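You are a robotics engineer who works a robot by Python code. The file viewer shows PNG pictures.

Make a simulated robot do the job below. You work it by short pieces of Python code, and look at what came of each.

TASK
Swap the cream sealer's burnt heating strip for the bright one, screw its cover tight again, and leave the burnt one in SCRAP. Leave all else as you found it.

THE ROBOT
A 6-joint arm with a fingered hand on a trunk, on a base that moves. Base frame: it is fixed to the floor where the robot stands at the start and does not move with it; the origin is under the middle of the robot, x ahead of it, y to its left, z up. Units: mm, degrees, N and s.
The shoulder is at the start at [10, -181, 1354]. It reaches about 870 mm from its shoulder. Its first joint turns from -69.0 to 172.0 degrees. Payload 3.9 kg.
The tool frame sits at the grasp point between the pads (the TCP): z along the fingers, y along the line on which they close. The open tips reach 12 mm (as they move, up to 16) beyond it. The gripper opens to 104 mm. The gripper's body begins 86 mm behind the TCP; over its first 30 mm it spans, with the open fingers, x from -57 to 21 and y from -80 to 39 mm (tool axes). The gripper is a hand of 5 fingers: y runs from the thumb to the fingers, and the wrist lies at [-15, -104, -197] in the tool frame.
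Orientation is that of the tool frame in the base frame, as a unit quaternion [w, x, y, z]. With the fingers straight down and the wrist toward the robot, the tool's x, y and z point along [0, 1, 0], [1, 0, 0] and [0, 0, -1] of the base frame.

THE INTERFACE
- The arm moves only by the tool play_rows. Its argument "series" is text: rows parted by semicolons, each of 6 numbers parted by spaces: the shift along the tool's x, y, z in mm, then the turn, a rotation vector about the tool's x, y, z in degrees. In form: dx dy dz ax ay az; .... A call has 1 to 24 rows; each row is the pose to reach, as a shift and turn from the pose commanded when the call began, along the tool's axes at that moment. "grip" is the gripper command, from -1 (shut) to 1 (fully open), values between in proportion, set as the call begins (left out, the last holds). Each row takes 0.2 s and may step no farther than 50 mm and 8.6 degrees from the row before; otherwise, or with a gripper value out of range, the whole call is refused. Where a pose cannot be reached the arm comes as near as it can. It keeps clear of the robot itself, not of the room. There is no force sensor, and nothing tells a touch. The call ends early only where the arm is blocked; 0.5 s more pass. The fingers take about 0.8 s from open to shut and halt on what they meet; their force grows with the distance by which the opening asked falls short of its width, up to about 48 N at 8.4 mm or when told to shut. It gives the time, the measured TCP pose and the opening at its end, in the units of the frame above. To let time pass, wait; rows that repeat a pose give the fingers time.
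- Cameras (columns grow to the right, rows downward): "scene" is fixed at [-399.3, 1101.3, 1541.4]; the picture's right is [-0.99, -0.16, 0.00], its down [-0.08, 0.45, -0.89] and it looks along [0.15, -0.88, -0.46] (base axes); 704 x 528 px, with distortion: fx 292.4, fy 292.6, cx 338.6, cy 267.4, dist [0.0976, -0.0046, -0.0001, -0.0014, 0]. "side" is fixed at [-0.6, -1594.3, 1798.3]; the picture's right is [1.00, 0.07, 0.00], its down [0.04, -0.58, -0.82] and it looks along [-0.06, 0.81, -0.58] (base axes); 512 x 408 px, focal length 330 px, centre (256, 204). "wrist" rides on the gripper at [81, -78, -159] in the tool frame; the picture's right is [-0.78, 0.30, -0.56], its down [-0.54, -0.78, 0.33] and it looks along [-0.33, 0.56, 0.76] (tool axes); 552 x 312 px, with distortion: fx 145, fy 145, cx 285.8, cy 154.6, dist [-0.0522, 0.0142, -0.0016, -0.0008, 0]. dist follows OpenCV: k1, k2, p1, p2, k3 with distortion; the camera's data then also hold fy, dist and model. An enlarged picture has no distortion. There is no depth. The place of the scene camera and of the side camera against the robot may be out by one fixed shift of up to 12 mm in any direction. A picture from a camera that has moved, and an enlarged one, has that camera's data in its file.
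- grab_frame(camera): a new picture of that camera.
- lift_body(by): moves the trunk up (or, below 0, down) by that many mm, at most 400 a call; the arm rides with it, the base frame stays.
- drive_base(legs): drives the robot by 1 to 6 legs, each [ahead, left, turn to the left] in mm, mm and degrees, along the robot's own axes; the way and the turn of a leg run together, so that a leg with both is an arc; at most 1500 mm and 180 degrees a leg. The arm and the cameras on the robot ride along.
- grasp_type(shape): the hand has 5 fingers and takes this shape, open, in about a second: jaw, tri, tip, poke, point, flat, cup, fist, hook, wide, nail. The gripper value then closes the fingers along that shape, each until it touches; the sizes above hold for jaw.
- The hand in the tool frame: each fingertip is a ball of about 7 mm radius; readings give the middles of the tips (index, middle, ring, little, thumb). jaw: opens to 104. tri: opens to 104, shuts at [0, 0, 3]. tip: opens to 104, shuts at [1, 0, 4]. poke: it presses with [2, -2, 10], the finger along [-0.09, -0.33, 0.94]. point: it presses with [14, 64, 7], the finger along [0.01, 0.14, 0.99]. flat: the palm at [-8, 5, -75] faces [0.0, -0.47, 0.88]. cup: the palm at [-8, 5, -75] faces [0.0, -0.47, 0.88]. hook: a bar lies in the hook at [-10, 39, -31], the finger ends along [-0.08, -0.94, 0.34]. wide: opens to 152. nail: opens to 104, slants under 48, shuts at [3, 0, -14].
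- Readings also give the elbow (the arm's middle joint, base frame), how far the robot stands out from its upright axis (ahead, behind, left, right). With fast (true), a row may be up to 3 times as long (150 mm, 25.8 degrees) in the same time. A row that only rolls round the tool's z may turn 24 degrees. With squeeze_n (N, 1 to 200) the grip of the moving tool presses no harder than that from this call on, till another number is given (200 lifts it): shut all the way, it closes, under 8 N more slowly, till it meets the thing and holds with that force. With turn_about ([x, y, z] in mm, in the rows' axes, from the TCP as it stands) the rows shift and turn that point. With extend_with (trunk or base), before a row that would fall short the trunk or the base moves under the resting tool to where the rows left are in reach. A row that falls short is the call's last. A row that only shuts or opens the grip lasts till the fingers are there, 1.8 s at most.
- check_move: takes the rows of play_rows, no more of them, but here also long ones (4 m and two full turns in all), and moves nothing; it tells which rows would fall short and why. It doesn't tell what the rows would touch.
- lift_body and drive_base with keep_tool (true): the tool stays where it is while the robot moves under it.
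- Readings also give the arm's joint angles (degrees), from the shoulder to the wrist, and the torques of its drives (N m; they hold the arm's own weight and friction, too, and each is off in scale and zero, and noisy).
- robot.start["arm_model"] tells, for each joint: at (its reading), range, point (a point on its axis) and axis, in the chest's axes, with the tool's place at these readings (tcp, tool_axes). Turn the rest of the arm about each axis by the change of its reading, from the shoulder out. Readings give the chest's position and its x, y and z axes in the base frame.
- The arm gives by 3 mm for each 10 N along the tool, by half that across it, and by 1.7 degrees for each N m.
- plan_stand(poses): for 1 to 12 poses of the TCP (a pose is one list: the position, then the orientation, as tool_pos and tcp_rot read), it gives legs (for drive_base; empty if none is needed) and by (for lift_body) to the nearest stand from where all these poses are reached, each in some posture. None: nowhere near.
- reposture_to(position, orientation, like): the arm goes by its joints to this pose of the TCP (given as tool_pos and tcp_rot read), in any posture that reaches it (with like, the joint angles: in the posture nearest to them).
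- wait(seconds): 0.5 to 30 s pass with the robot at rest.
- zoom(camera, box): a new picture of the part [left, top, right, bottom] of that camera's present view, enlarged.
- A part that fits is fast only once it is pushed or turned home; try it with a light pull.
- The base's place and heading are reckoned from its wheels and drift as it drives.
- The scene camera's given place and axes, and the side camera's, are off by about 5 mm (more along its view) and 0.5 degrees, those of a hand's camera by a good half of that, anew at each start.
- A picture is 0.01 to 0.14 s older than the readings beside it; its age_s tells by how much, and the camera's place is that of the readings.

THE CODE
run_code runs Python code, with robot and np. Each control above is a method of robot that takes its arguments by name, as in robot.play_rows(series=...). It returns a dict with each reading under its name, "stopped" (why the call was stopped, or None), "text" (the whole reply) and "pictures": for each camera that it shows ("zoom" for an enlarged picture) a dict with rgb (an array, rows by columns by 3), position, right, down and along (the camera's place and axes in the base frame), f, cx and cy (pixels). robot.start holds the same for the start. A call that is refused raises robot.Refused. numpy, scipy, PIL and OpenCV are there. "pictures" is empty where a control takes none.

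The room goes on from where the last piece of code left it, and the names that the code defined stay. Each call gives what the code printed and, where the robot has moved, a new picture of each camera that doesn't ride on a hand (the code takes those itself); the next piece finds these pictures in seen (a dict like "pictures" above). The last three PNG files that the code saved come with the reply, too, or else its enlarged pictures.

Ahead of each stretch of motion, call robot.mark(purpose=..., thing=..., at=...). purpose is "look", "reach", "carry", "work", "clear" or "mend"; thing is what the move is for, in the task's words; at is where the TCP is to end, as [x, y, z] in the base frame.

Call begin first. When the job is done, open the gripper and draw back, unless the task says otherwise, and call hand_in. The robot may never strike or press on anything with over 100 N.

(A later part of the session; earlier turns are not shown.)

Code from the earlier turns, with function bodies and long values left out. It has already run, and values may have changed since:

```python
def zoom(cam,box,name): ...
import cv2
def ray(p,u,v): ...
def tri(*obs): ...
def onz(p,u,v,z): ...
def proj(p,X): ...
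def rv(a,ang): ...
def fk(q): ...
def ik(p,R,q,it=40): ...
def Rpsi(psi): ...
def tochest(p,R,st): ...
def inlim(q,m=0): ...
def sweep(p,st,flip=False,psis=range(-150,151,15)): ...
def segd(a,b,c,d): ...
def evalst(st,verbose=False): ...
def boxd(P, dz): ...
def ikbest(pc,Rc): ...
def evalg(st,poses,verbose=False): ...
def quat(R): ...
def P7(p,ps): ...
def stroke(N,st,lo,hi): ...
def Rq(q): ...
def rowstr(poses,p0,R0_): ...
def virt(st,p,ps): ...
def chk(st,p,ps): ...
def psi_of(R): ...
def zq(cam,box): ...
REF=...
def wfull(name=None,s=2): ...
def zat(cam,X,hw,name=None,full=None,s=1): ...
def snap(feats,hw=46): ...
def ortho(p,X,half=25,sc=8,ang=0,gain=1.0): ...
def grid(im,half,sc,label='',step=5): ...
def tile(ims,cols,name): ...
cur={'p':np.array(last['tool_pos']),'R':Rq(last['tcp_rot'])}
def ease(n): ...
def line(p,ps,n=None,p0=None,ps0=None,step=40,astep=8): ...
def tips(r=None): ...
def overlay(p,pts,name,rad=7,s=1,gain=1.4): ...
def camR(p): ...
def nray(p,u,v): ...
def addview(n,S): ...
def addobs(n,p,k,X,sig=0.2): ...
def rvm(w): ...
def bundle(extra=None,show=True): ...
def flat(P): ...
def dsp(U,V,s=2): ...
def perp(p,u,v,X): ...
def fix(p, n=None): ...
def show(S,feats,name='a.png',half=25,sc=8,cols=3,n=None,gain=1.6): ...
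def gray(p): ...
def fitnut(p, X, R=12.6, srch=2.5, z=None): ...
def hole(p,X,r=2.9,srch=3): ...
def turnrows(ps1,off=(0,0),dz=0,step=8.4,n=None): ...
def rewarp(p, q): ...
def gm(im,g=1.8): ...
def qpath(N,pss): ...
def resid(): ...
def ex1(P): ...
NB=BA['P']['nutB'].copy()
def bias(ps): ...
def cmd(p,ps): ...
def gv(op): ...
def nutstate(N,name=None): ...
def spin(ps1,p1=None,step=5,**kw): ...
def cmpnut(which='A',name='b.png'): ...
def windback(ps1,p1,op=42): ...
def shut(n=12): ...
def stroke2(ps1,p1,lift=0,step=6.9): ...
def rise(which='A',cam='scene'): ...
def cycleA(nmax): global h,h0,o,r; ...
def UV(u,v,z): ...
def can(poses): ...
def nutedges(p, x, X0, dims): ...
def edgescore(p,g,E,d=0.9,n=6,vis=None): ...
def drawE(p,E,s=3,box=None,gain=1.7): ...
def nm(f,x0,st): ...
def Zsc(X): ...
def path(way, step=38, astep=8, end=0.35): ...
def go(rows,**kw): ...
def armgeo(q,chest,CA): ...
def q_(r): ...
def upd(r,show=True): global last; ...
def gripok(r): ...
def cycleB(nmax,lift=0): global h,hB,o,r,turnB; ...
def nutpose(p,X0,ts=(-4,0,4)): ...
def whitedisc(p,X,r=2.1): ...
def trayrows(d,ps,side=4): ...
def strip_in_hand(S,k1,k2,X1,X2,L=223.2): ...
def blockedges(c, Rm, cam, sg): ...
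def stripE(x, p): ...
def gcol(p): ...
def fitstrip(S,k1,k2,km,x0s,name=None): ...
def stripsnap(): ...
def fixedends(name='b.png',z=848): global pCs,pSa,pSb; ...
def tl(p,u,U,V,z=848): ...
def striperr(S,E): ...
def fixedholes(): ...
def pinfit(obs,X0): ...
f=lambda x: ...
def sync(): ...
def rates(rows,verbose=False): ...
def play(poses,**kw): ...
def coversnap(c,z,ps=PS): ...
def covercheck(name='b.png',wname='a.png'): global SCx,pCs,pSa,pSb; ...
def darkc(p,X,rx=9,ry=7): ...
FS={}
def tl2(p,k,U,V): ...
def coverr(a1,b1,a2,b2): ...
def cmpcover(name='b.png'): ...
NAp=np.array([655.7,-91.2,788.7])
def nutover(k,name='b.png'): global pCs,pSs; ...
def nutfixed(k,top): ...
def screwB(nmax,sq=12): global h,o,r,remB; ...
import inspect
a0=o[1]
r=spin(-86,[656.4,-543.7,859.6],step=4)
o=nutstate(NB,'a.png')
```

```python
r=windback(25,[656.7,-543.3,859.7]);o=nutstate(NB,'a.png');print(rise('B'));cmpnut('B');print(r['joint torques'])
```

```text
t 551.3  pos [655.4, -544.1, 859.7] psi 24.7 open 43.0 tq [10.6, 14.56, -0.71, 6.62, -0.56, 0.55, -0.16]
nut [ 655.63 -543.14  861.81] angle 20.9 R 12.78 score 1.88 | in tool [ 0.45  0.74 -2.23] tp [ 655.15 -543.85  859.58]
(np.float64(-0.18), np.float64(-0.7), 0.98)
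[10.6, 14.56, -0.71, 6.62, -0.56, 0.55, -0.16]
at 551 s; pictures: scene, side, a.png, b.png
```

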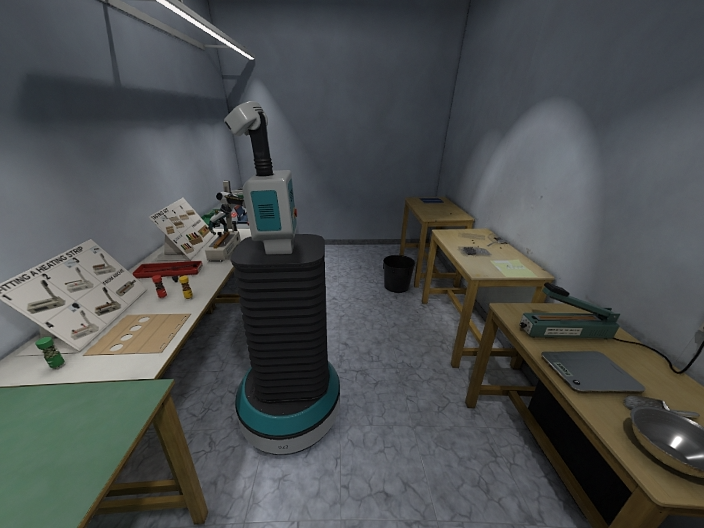

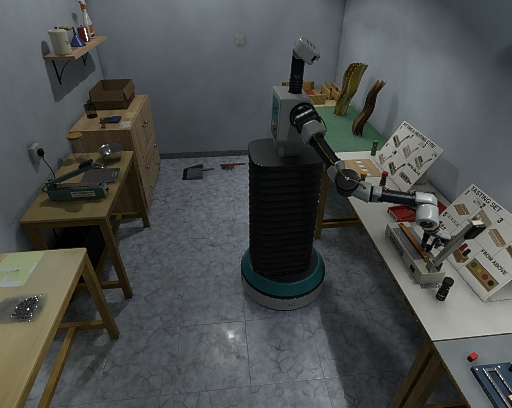

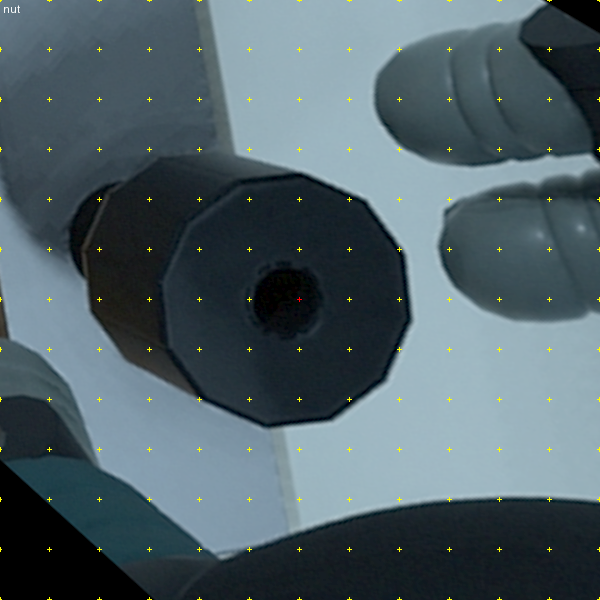

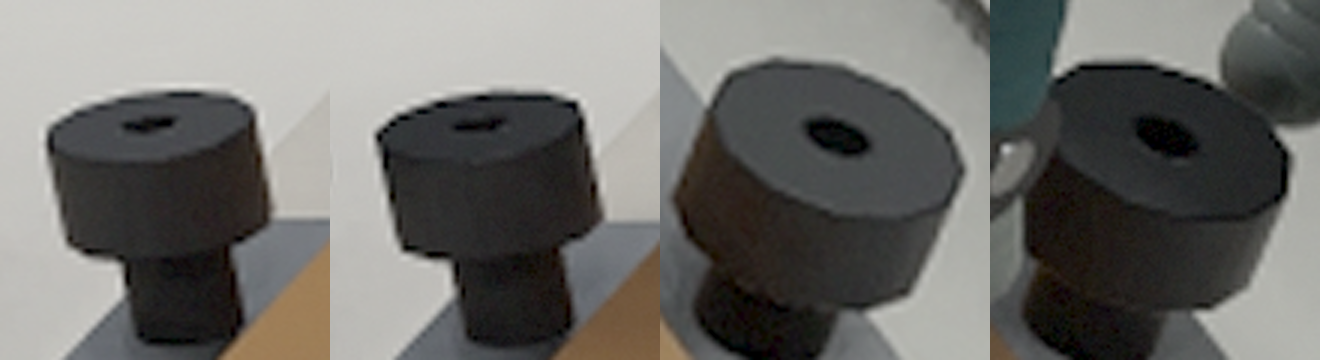

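```python
r=shut(24);o=nutstate(NB);a0=o[1];print(r['joint torques'])
r=spin(7,[656.7,-543.4,859.7],step=3.5);o=nutstate(NB,'a.png');print(r['joint torques']);print('turned',(a0-o[1]+5)%30-5)
```

```text
t 552.9  pos [655.0, -543.9, 859.8] psi 24.7 open 21.4 tq [10.82, 14.89, -0.62, 6.6, -0.41, 0.58, -0.15]
   tips [[8.2, 15.8, 2.9], [-8.1, 15.4, 4.0], [0.1, -17.5, 2.5]]
nut [ 655.1  -542.91  861.81] angle 22.6 R 12.95 score 1.53 | in tool [ 0.49  0.65 -2.15] tp [ 654.71 -543.62  859.66]
[10.82, 14.89, -0.62, 6.6, -0.41, 0.58, -0.15]
t 554.8  pos [655.6, -544.3, 859.8] psi 7.5 open 16.5 tq [9.4, 15.67, -0.14, 5.13, -0.67, 0.53, -0.09]
   tips [[9.7, 14.8, 3.3], [-6.2, 15.9, 3.5], [-2.6, -17.0, 1.2]]
nut [ 656.6  -544.36  861.81] angle 20.5 R 12.71 score 1.5 | in tool [-0.57  0.94 -2.01] tp [ 655.6  -543.92  859.81]
[9.4, 15.67, -0.14, 5.13, -0.67, 0.53, -0.09]
turned 2.1000000000000014
at 555 s; pictures: scene, side, a.png
```

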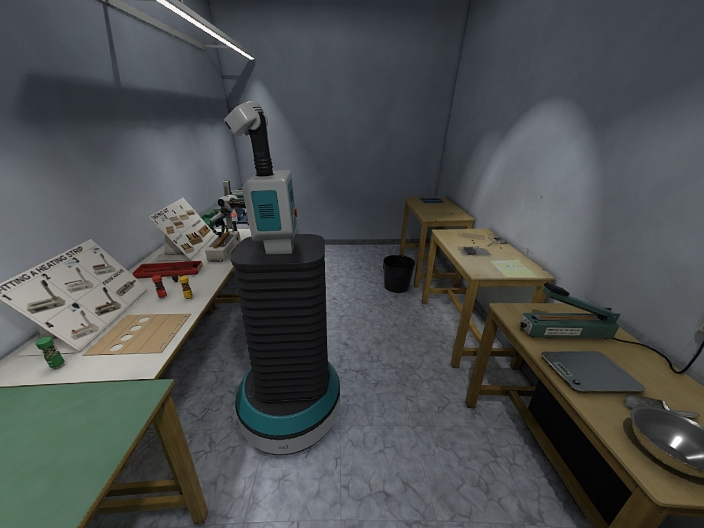

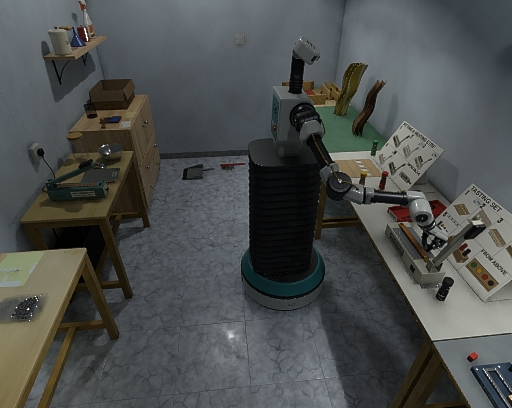

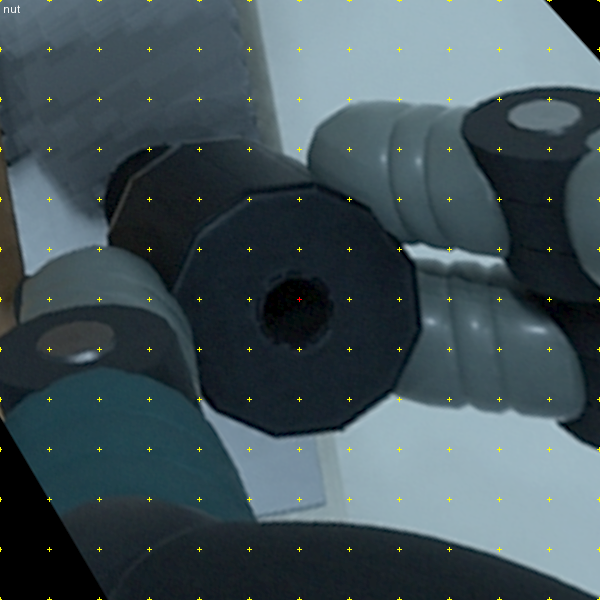

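```python
a0=o[1]
r=spin(1,[656.7,-543.4,859.7],step=3);o=nutstate(NB,'a.png');print(r['joint torques']);print('turned',(a0-o[1]+5)%30-5)
```

```text
t 556.4  pos [655.7, -544.0, 859.9] psi 1.5 open 16.4 tq [9.85, 16.72, -0.75, 4.09, -1.34, 0.72, -0.05]
   tips [[9.0, 14.2, 3.7], [-6.2, 15.9, 3.5], [-1.0, -16.5, 1.9]]
nut [ 656.43 -544.51  861.81] angle 20.9 R 12.67 score 1.42 | in tool [-0.85  1.02 -1.8 ] tp [ 655.39 -543.69  860.02]
[9.85, 16.72, -0.75, 4.09, -1.34, 0.72, -0.05]
turned -0.3999999999999986
at 556 s; pictures: scene, side, a.png
```

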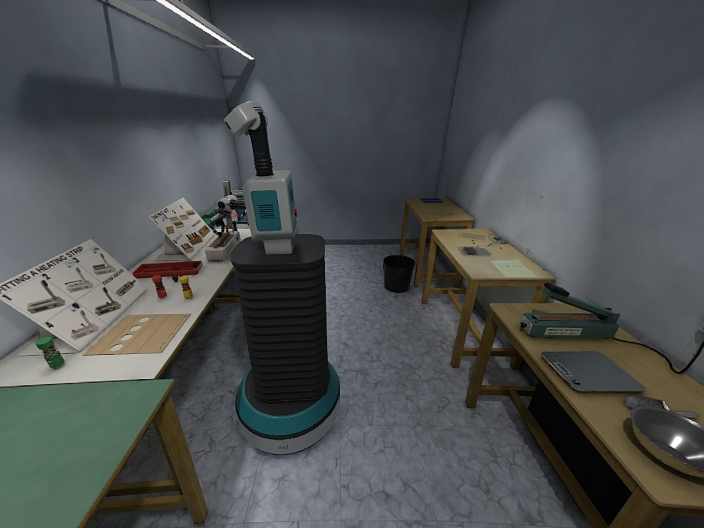

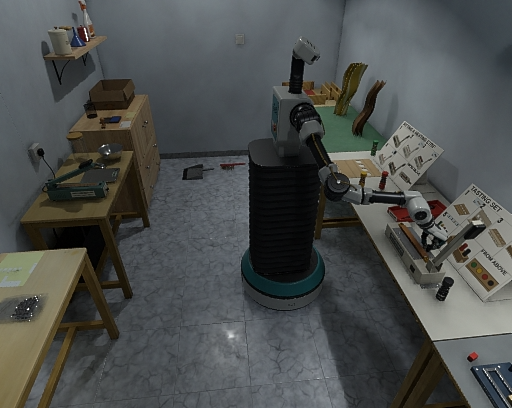

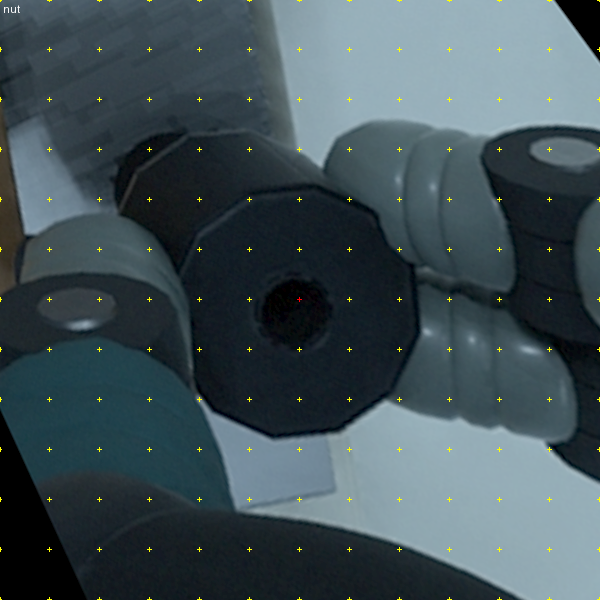

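```python
print(NAp)
p0=cur['p'].copy()
rows=[(p0,cur['R']),(p0,cur['R'])]+path([([656.7,-543.2,876],2),([652,-515,890],12),([645,-340,890],40),([653,-170,850],58),([655.7,-98,822],62),([655.7,-91.2,806],62)],step=40)
print(len(rows),can(rows));print(rates(rows))
```

```text
[655.7 -91.2 788.7]
17 every row is in reach
('max step', 7, True, 'max J2', 63, array([ 27.,   6.,   0.,  84.,  34., -84., -47.]))
at 556 s; pictures: scene, side
```

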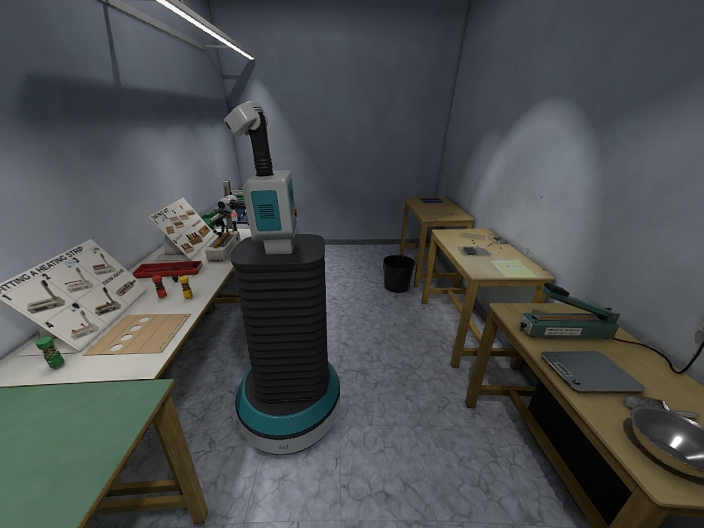

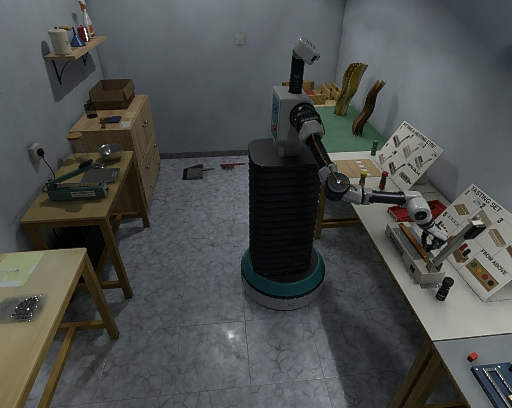

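```python
rows=[(p0,cur['R']),(p0,cur['R'])]+path([([656.7,-543.2,876],2),([650,-515,890],12),([634,-330,888],42),([645,-170,850],58),([655,-99,822],62),([655.7,-91.2,806],62)],step=40)
print(rates(rows))
robot.mark(purpose='reach',thing='near thumb nut of the cover',at=[655.7,-91.2,785.8])
r=go(rows,grip=gv(42))
o=nutstate(NAp,'a.png');print(rise('B'));cmpnut('B')
```

```text
('max step', 7, True, 'max J2', 64, array([ 27.,   6.,   0.,  84.,  34., -84., -47.]))
t 561.1  pos [655.5, -89.3, 805.9] psi 61.8 open 43.0 tq [15.07, 1.68, -0.55, 9.0, -0.27, 0.57, -0.17]
nut [654.84 -90.44 788.7 ] angle 15.8 R 12.74 score 1.67 | in tool [-0.68 -1.61 17.75] tp [655.09 -88.73 806.46]
(np.float64(-0.18), np.float64(-0.6), 0.99)
at 561 s; pictures: scene, side, a.png, b.png
```

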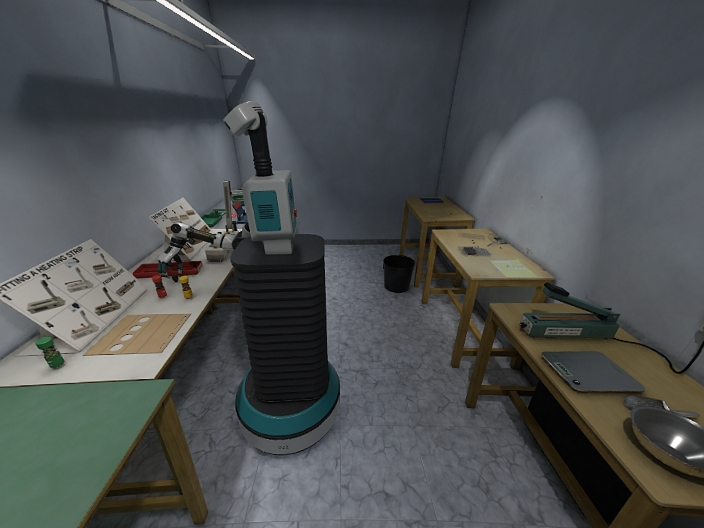

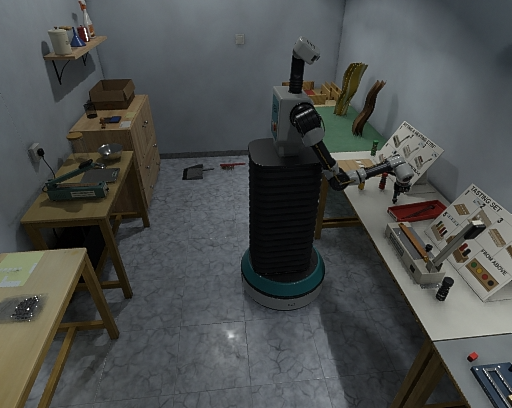

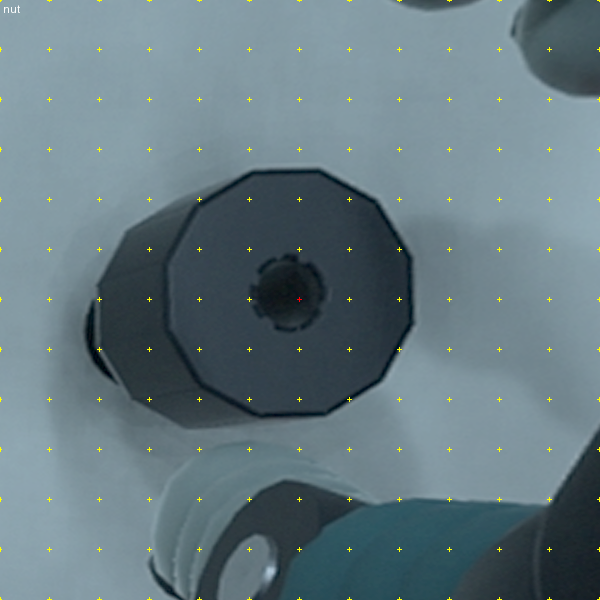

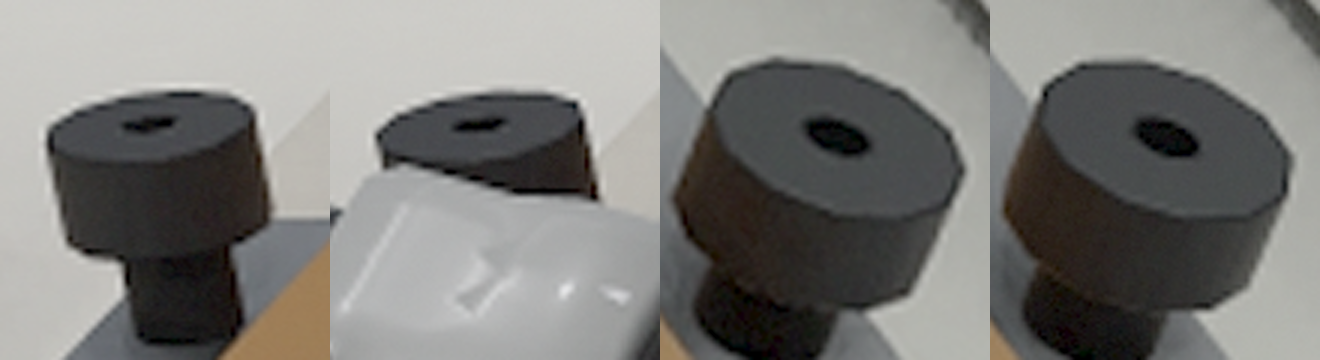

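```python
r=go(path([([655.3,-90.9,795],62),([655.3,-90.9,785.8],62)],step=8),grip=gv(36))
o=nutstate(NAp,'a.png');print(r['fingertips'])
```

```text
t 562.4  pos [655.2, -89.7, 786.3] psi 61.8 open 34.9 tq [15.26, 1.83, -0.4, 8.55, -0.37, 0.56, -0.2]
nut [655.27 -90.55 788.7 ] angle 16.1 R 12.81 score 1.54 | in tool [-0.98 -0.37 -2.15] tp [654.57 -89.75 786.55]
[[7.6, 25.2, 3.8], [-9.0, 24.8, 3.4], [-25.4, -6.9, -56.2], [-35.7, -7.6, -61.8], [-1.2, -26.1, 3.5]]
at 562 s; pictures: scene, side, a.png
```

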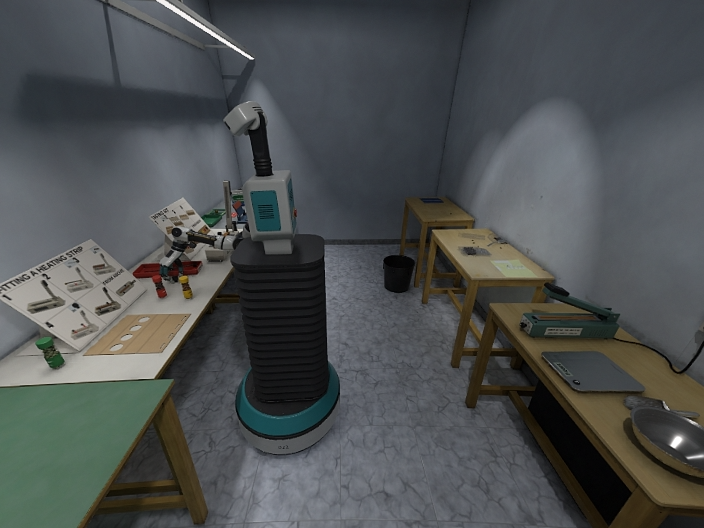

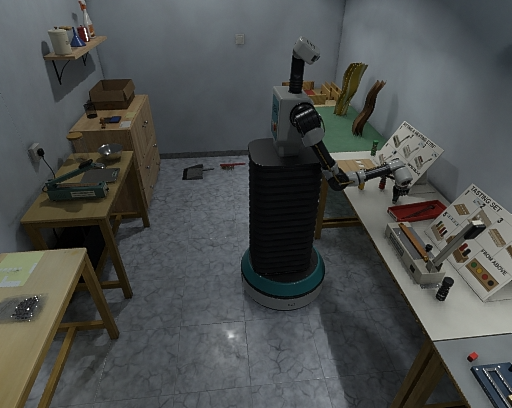

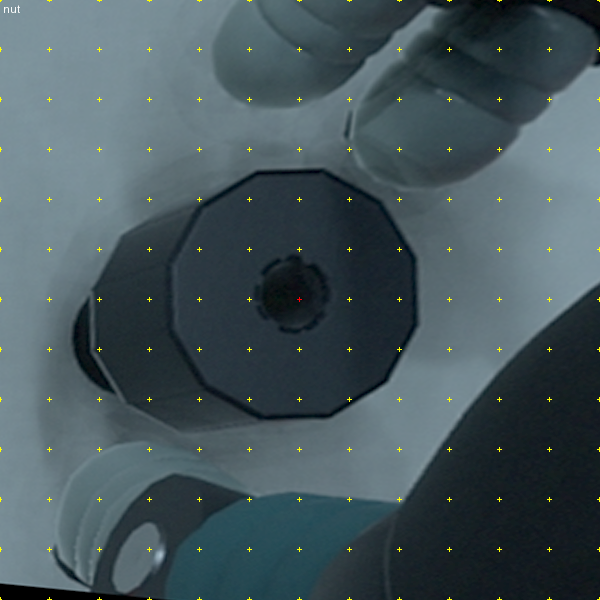

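```python
r=play([(cur['p']+[0.4,-0.6,-0.5],cur['R'])],grip=gv(31));o=nutstate(NAp)
if np.abs(o[2][:2]).max()<0.9:
    r=shut(12);o=nutstate(NAp,'a.png');p=fix(o[3]['nut']);top,bot,im=nutpose(p,p['tp']+[0,0,2.5],ts=(-3,0,3));tile([im],1,'b.png');print(top,bot)
```

```text
t 563.4  pos [654.1, -91.0, 786.1] psi 61.8 open 30.3 tq [15.3, 0.72, -0.3, 8.37, -0.32, 0.51, -0.23]
nut [655.55 -90.25 788.7 ] angle 16.8 R 13.06 score 1.61 | in tool [-0.96  1.06 -2.49] tp [654.2  -90.72 786.21]
at 563 s; pictures: scene, side, 1182_zoom.png
```

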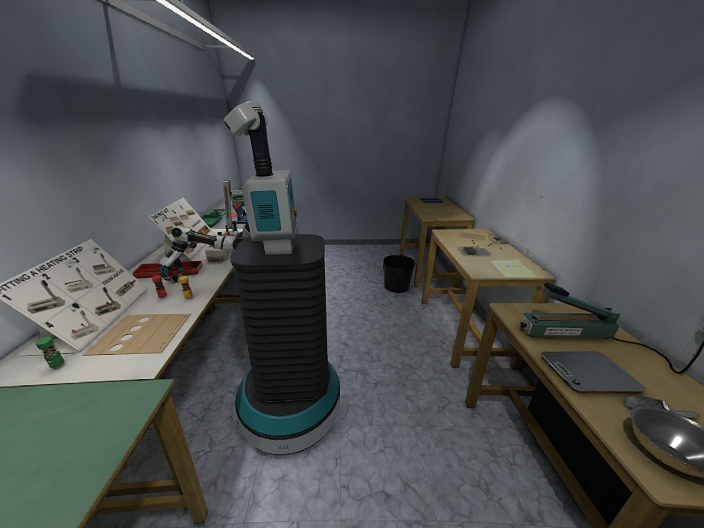

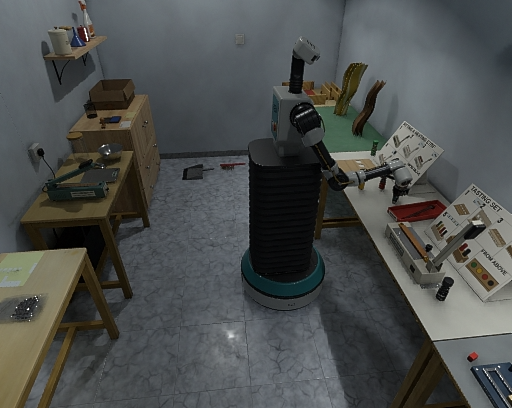

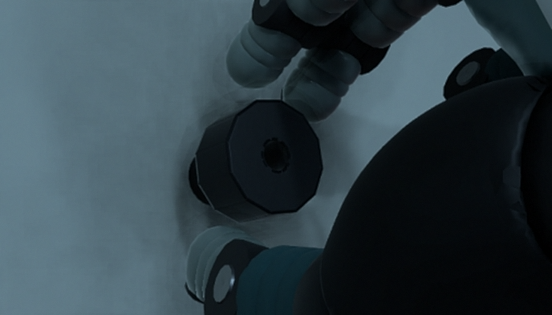

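```python
r=shut(12);o=nutstate(NAp,'a.png');p=fix(o[3]['nut']);top,bot,im=nutpose(p,p['tp']+[0,0,2.5],ts=(-3,0,3));tile([im],1,'b.png');print(top,bot)
```

```text
t 564.3  pos [654.2, -90.9, 786.2] psi 61.8 open 17.6 tq [15.3, 1.33, -0.57, 8.63, -0.41, 0.56, -0.2]
   tips [[9.0, 13.8, 4.2], [-8.1, 16.2, 4.3], [-0.4, -19.4, 2.2]]
nut [655.24 -91.49 788.7 ] angle 17.9 R 12.77 score 1.54 | in tool [-1.27 -0.3  -2.4 ] tp [654.26 -90.62 786.31]
top [654.72 -91.62 789.41] tilt [-0.85  0.03] bottom [654.7  -92.04 761.01] score -1.32 | tool: top [-0.86 -0.67 -3.1 ] bottom [-1.16 -1.09 25.29]
[654.72 -91.62 789.41] [654.7  -92.04 761.01]
at 564 s; pictures: scene, side, a.png, b.png
```

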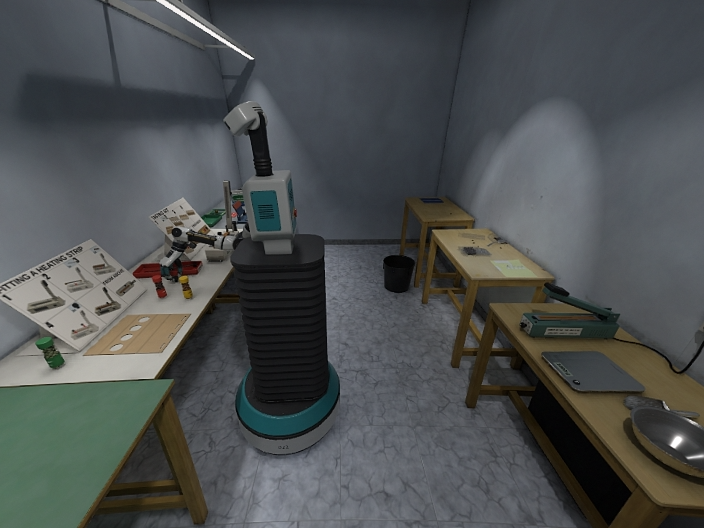

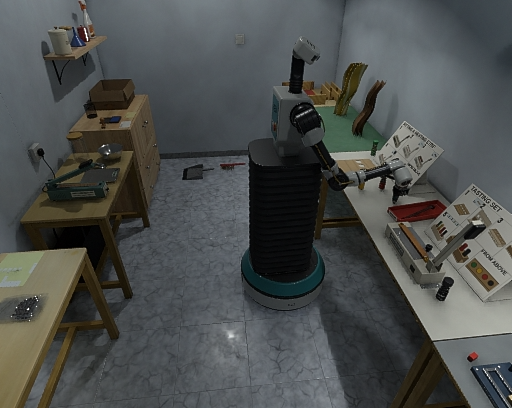

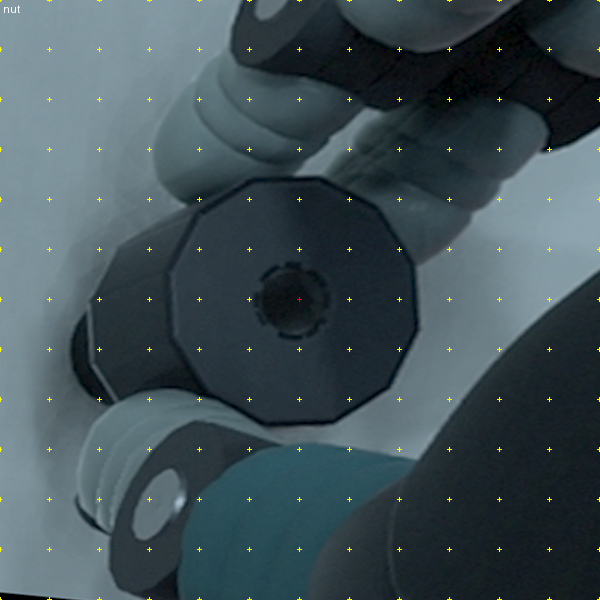

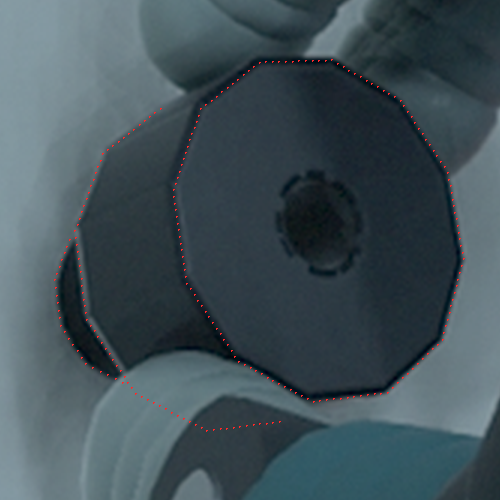

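```python
robot.mark(purpose='carry',thing='near thumb nut of the cover',at=[571.4,-436.9,862.6])
r=robot.lift_body(by=103);upd(r);print(r['text'][:400]);sync()
S=snap({'nut':cur['p']+[0,0,-8]});p=fix(S['nut']);top,bot,im=nutpose(p,p['tp']+[0,0,2.5],ts=(-3,0,3));tile([im],1,'b.png')
rows=path([([640,-170,893],62),([595,-340,893],62),([574,-425,887],62),([571.6,-436.3,878],62)],step=40)
print(len(rows),can(rows),rates(rows))
```

```text
t 566.2  pos [654.7, -90.7, 887.1] psi 62.2 open 16.4 tq [15.51, 1.29, -0.42, 8.83, -0.38, 0.41, -0.12]
clock: 566.2
tool_pos: [654.7, -90.7, 887.1]
tcp_rot: [0.0, 0.24, 0.971, 0.002]
opening: 16.4
shape: tri
fingertips: [[9.0, 13.8, 4.2], [-8.7, 14.8, 3.2], [-25.1, -4.9, -65.8], [-36.8, -5.3, -71.2], [0.1, -18.2, 3.4]]
joint angles: [26.2, 6.3, 0.0, 77.7, 34.6, -80.0, -50.4]
joint torques: [15.51, 1.29, -0.42, 8.83, -0.38, 0.41, -0.12]
elbow: [301.4, -191.0, 1068.5]
trunk travel left (down, up): [-
commanded [655.65 -91.9  889.  ] psi 62.00 z axis [0.0002, -0.0001, -1.0] was [655.7 -91.5 785.3]
top [655.31 -91.31 890.66] tilt [1.24 0.71] bottom [654.96 -90.7  862.27] score -1.49 | tool: top [-0.96 -0.24 -3.46] bottom [-0.4   0.03 24.94]
11 every row is in reach ('max step', 6, True, 'max J2', 52, array([ 10.,  52.,   0.,  67.,  87., -73., -75.]))
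at 566 s; pictures: scene, side, b.png
```

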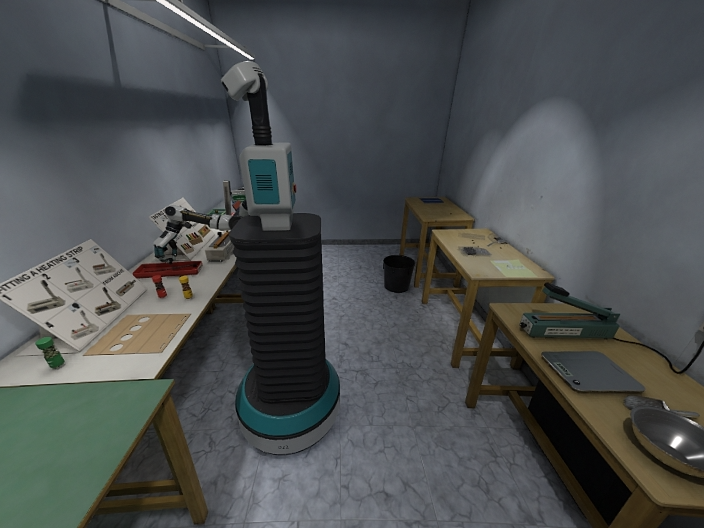

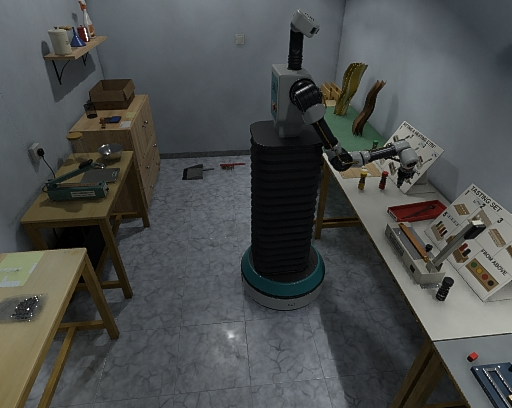

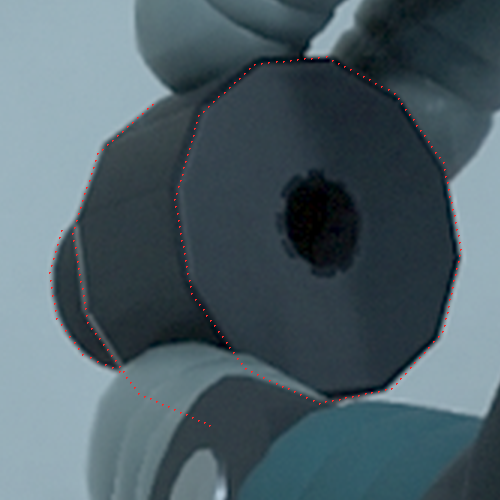

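```python
r=go(rows);top,bot,Sx=nutover('A');d=nutfixed('A',top)
```

```text
t 569.5  pos [572.4, -437.4, 873.7] psi 62.2 open 16.4 tq [10.1, 13.67, -0.38, 5.33, -0.31, 0.12, -0.2]
top [ 572.83 -437.03  876.87] tilt [-0.64 -0.04] bottom [ 572.85 -437.35  848.48] score -1.17 | tool: top [-0.51  0.17 -2.91] bottom [-0.72 -0.06 25.49]
tp [ 572.3  -436.94  873.97] cmd [ 571.6 -436.3  878. ]
bore top minus seated: [-2.32  6.56 18.07] [1.4, 1.4]
at 570 s; pictures: scene, side, b.png
```

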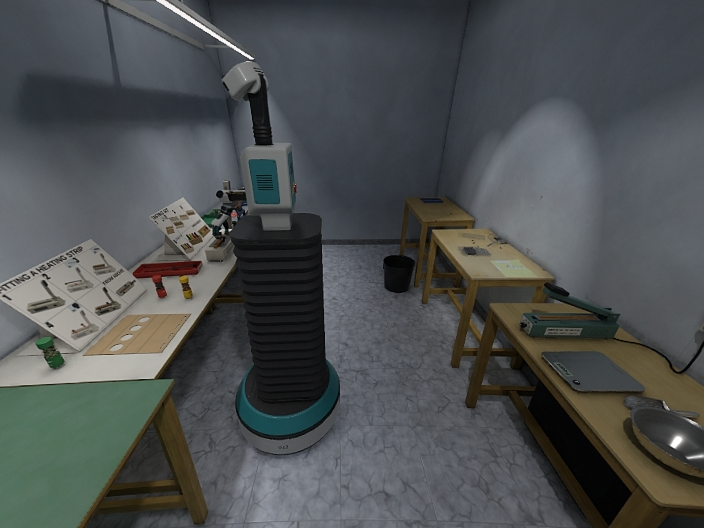

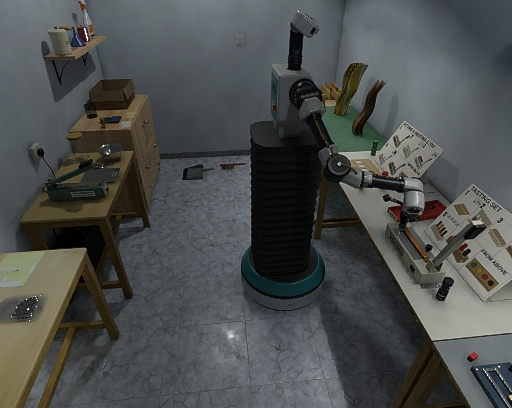

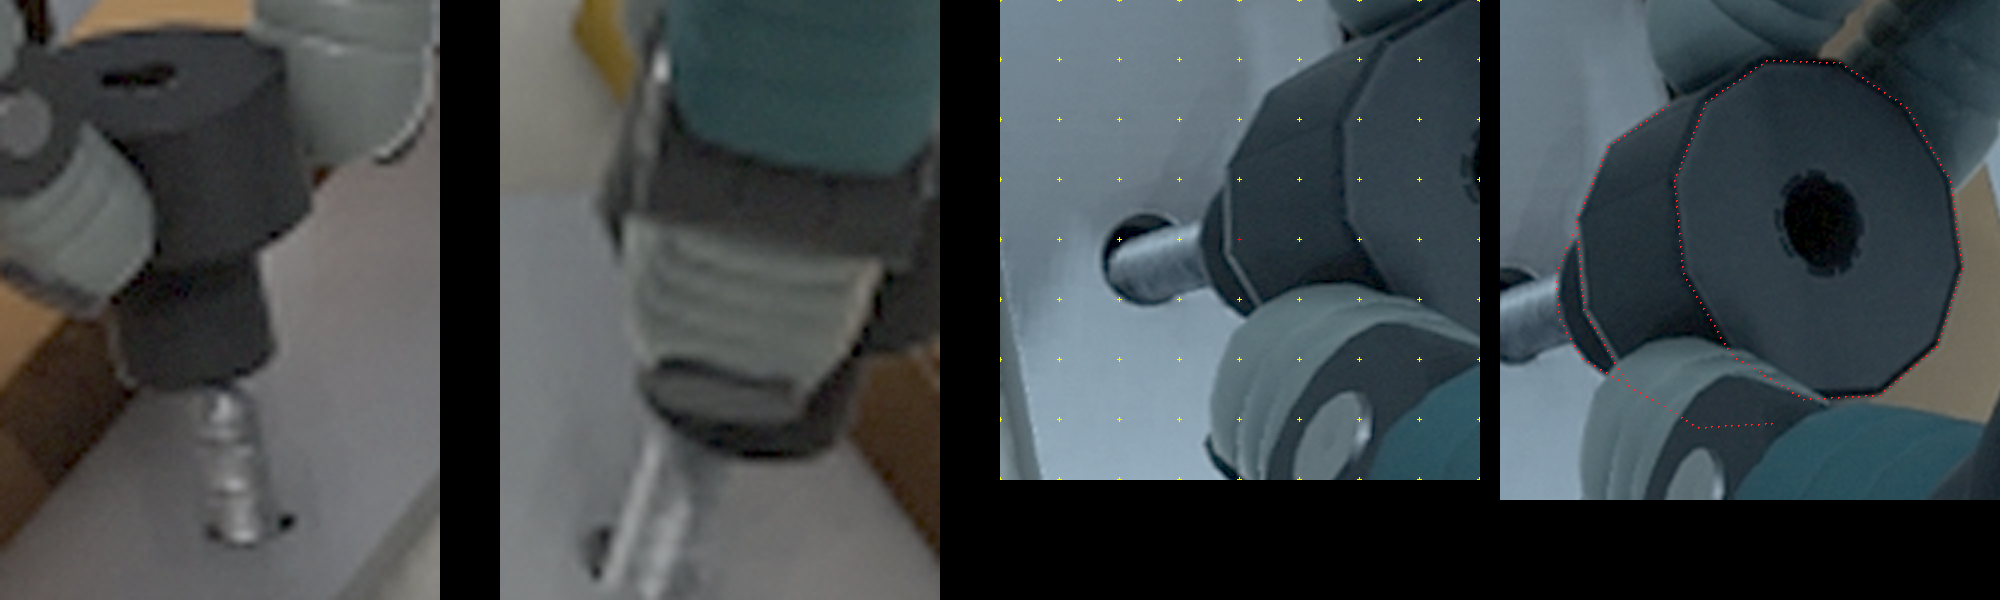

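```python
r=play([(np.array([570.2,-436.1,877.0]),cur['R'])]);top,bot,Sx=nutover('A');print(r['trunk travel left (down, up)'])
```

```text
t 570.0  pos [571.8, -435.8, 875.2] psi 62.1 open 16.3 tq [8.85, 14.78, -0.32, 5.53, -0.13, 0.22, -0.12]
top [ 571.75 -435.81  877.69] tilt [-0.56 -0.05] bottom [ 571.77 -436.09  849.29] score -1.19 | tool: top [-1.12  0.12 -2.86] bottom [-1.31 -0.03 25.54]
tp [ 570.69 -435.4   874.84] cmd [ 570.2 -436.1  877. ]
[-455.0, 2.0]
at 570 s; pictures: scene, side, b.png
```

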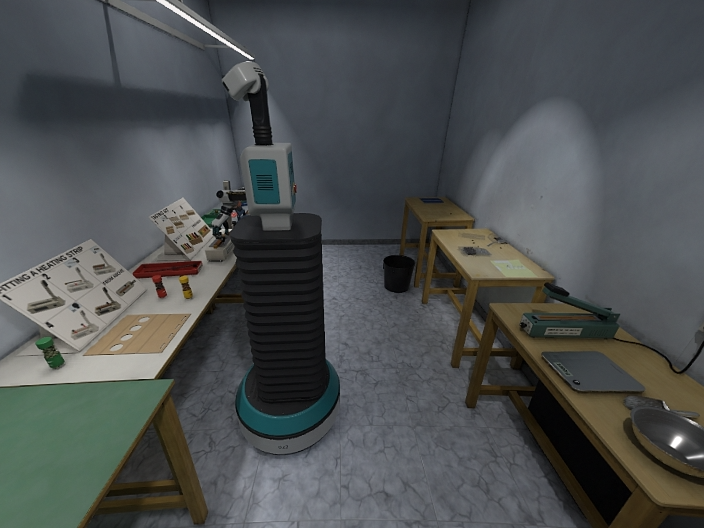

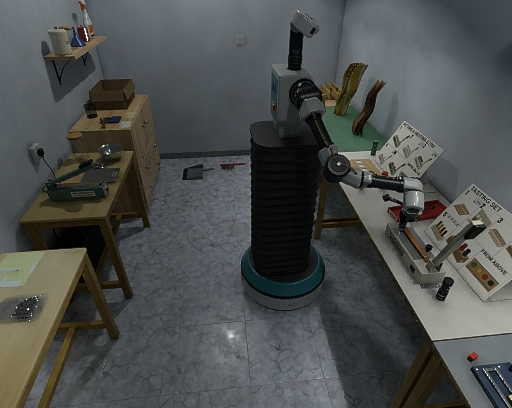

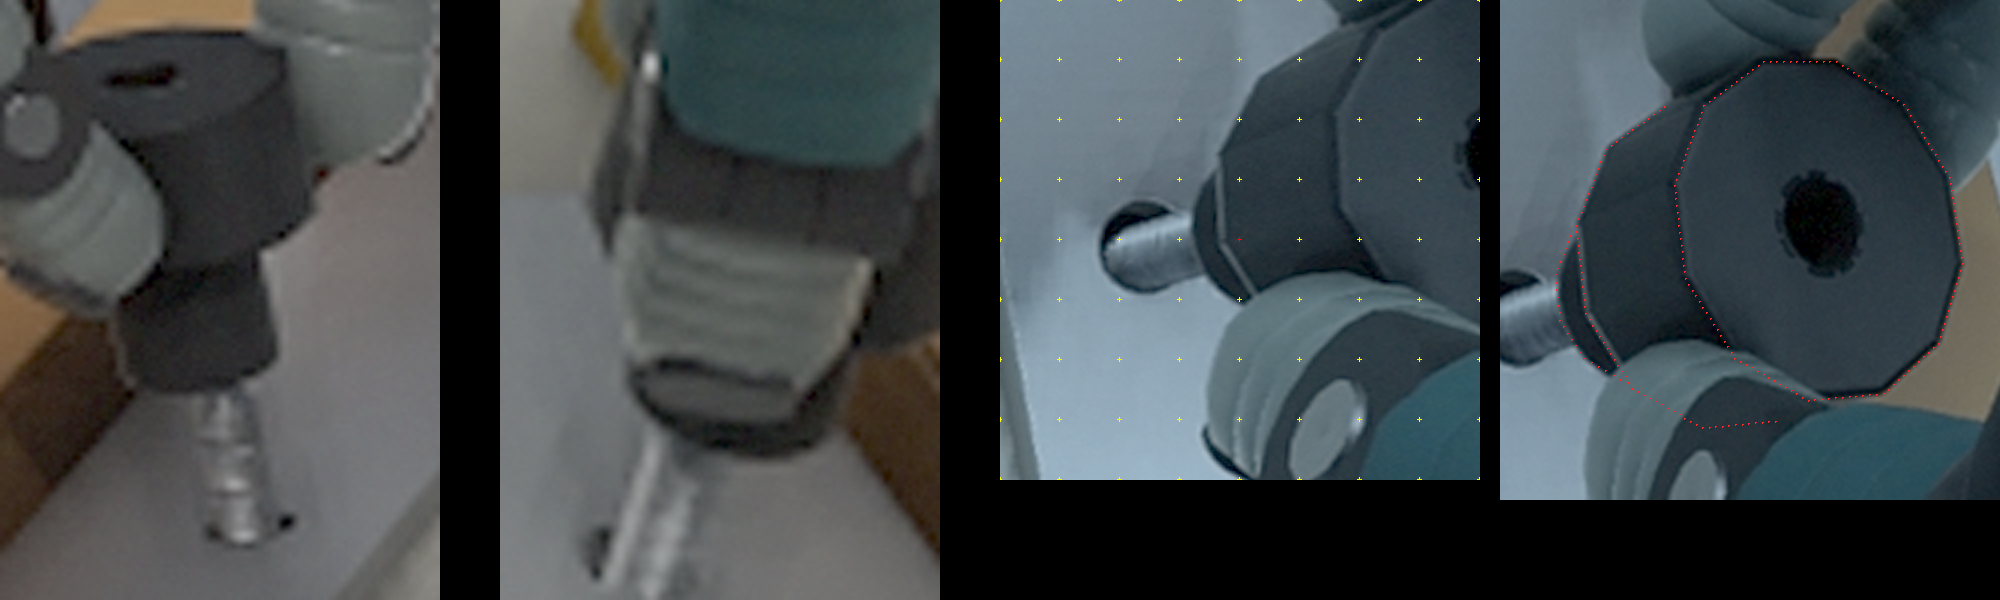

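```python
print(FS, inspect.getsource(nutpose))
def overlayA(dx=0,dy=0,dz=16,name='b.png'):
    ims=[]
    X=FS['A']+[0,0,-5]
    for cam,hw in(('scene',7),('side',8)):
        q=zat(cam,X,hw);a,b=proj(q,X).astype(int)
        for src,off in((rewarp(REF[cam],q),np.zeros(3)),(q['rgb'],np.array([dx,dy,dz]))):
            im=cv2.resize(gm(src,1.9)[b-80:b+80,a-55:a+55],None,fx=4,fy=4,interpolation=cv2.INTER_CUBIC).copy()
            def dot(P,c):
                u=(proj(q,P)-[a-55,b-80]+0.5)*4-0.5;cv2.circle(im,(int(round(u[0])),int(round(u[1]))),1,c,-1)
            for t in np.arange(0,360,10):
                e=np.array([np.cos(np.radians(t)),np.sin(np.radians(t)),0])
                dot(FS['A']+off+e*12.7,(255,0,0));dot(FS['A']+off+e*7.2+[0,0,-28.4],(255,255,0))
            for z in np.arange(-28,0,2):dot(FS['A']+[0,0,z],(0,255,0))
            ims.append(im)
    tile(ims,4,name)
overlayA(0,0,16)
```

```text
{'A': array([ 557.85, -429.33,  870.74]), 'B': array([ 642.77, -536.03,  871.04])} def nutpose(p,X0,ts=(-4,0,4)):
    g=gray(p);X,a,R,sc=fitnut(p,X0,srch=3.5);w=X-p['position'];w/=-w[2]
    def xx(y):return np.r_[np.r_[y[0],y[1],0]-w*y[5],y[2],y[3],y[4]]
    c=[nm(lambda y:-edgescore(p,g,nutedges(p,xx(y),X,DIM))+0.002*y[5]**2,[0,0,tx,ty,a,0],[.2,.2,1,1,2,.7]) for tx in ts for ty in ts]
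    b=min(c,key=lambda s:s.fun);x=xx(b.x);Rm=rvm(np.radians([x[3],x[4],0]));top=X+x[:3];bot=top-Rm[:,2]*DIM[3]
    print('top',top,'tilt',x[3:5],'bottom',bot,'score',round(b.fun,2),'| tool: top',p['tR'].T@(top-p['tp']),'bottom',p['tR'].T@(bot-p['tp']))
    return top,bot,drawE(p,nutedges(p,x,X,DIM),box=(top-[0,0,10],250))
at 570 s; pictures: b.png
```

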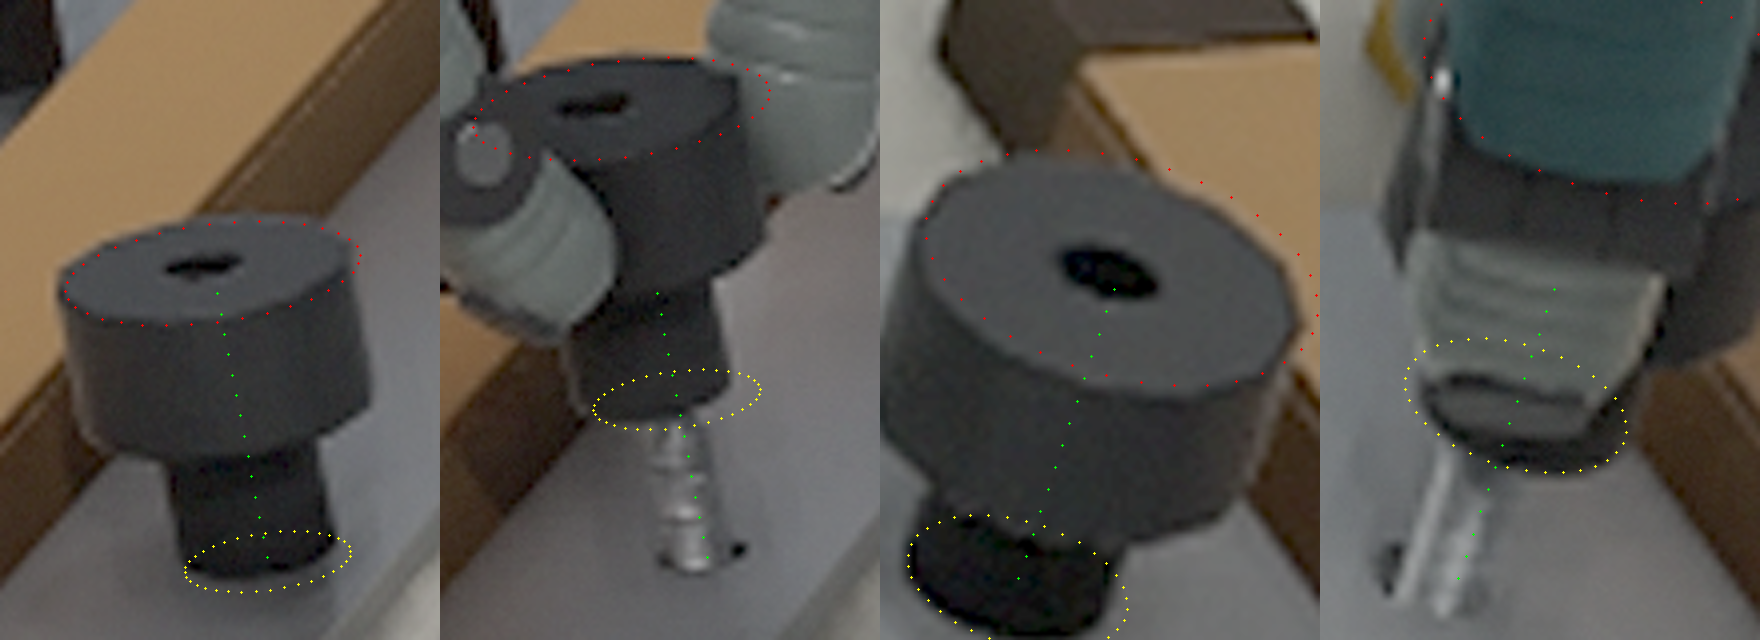

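```python
r=play([(cur['p']+[-1.4,-0.3,-0.7],cur['R'])]);overlayA(0,0,16,'a.png');top,bot,Sx=nutover('A')
```

```text
t 570.7  pos [569.4, -436.4, 874.0] psi 62.1 open 16.3 tq [8.98, 13.95, -0.15, 5.96, -0.36, 0.28, -0.21]
top [ 570.34 -436.64  877.16] tilt [-0.61 -0.24] bottom [ 570.46 -436.95  848.76] score -1.18 | tool: top [-1.16  0.22 -2.87] bottom [-1.42  0.07 25.52]
tp [ 569.2  -436.3   874.29] cmd [ 568.8 -436.4  876.3]
at 571 s; pictures: scene, side, a.png, b.png
```

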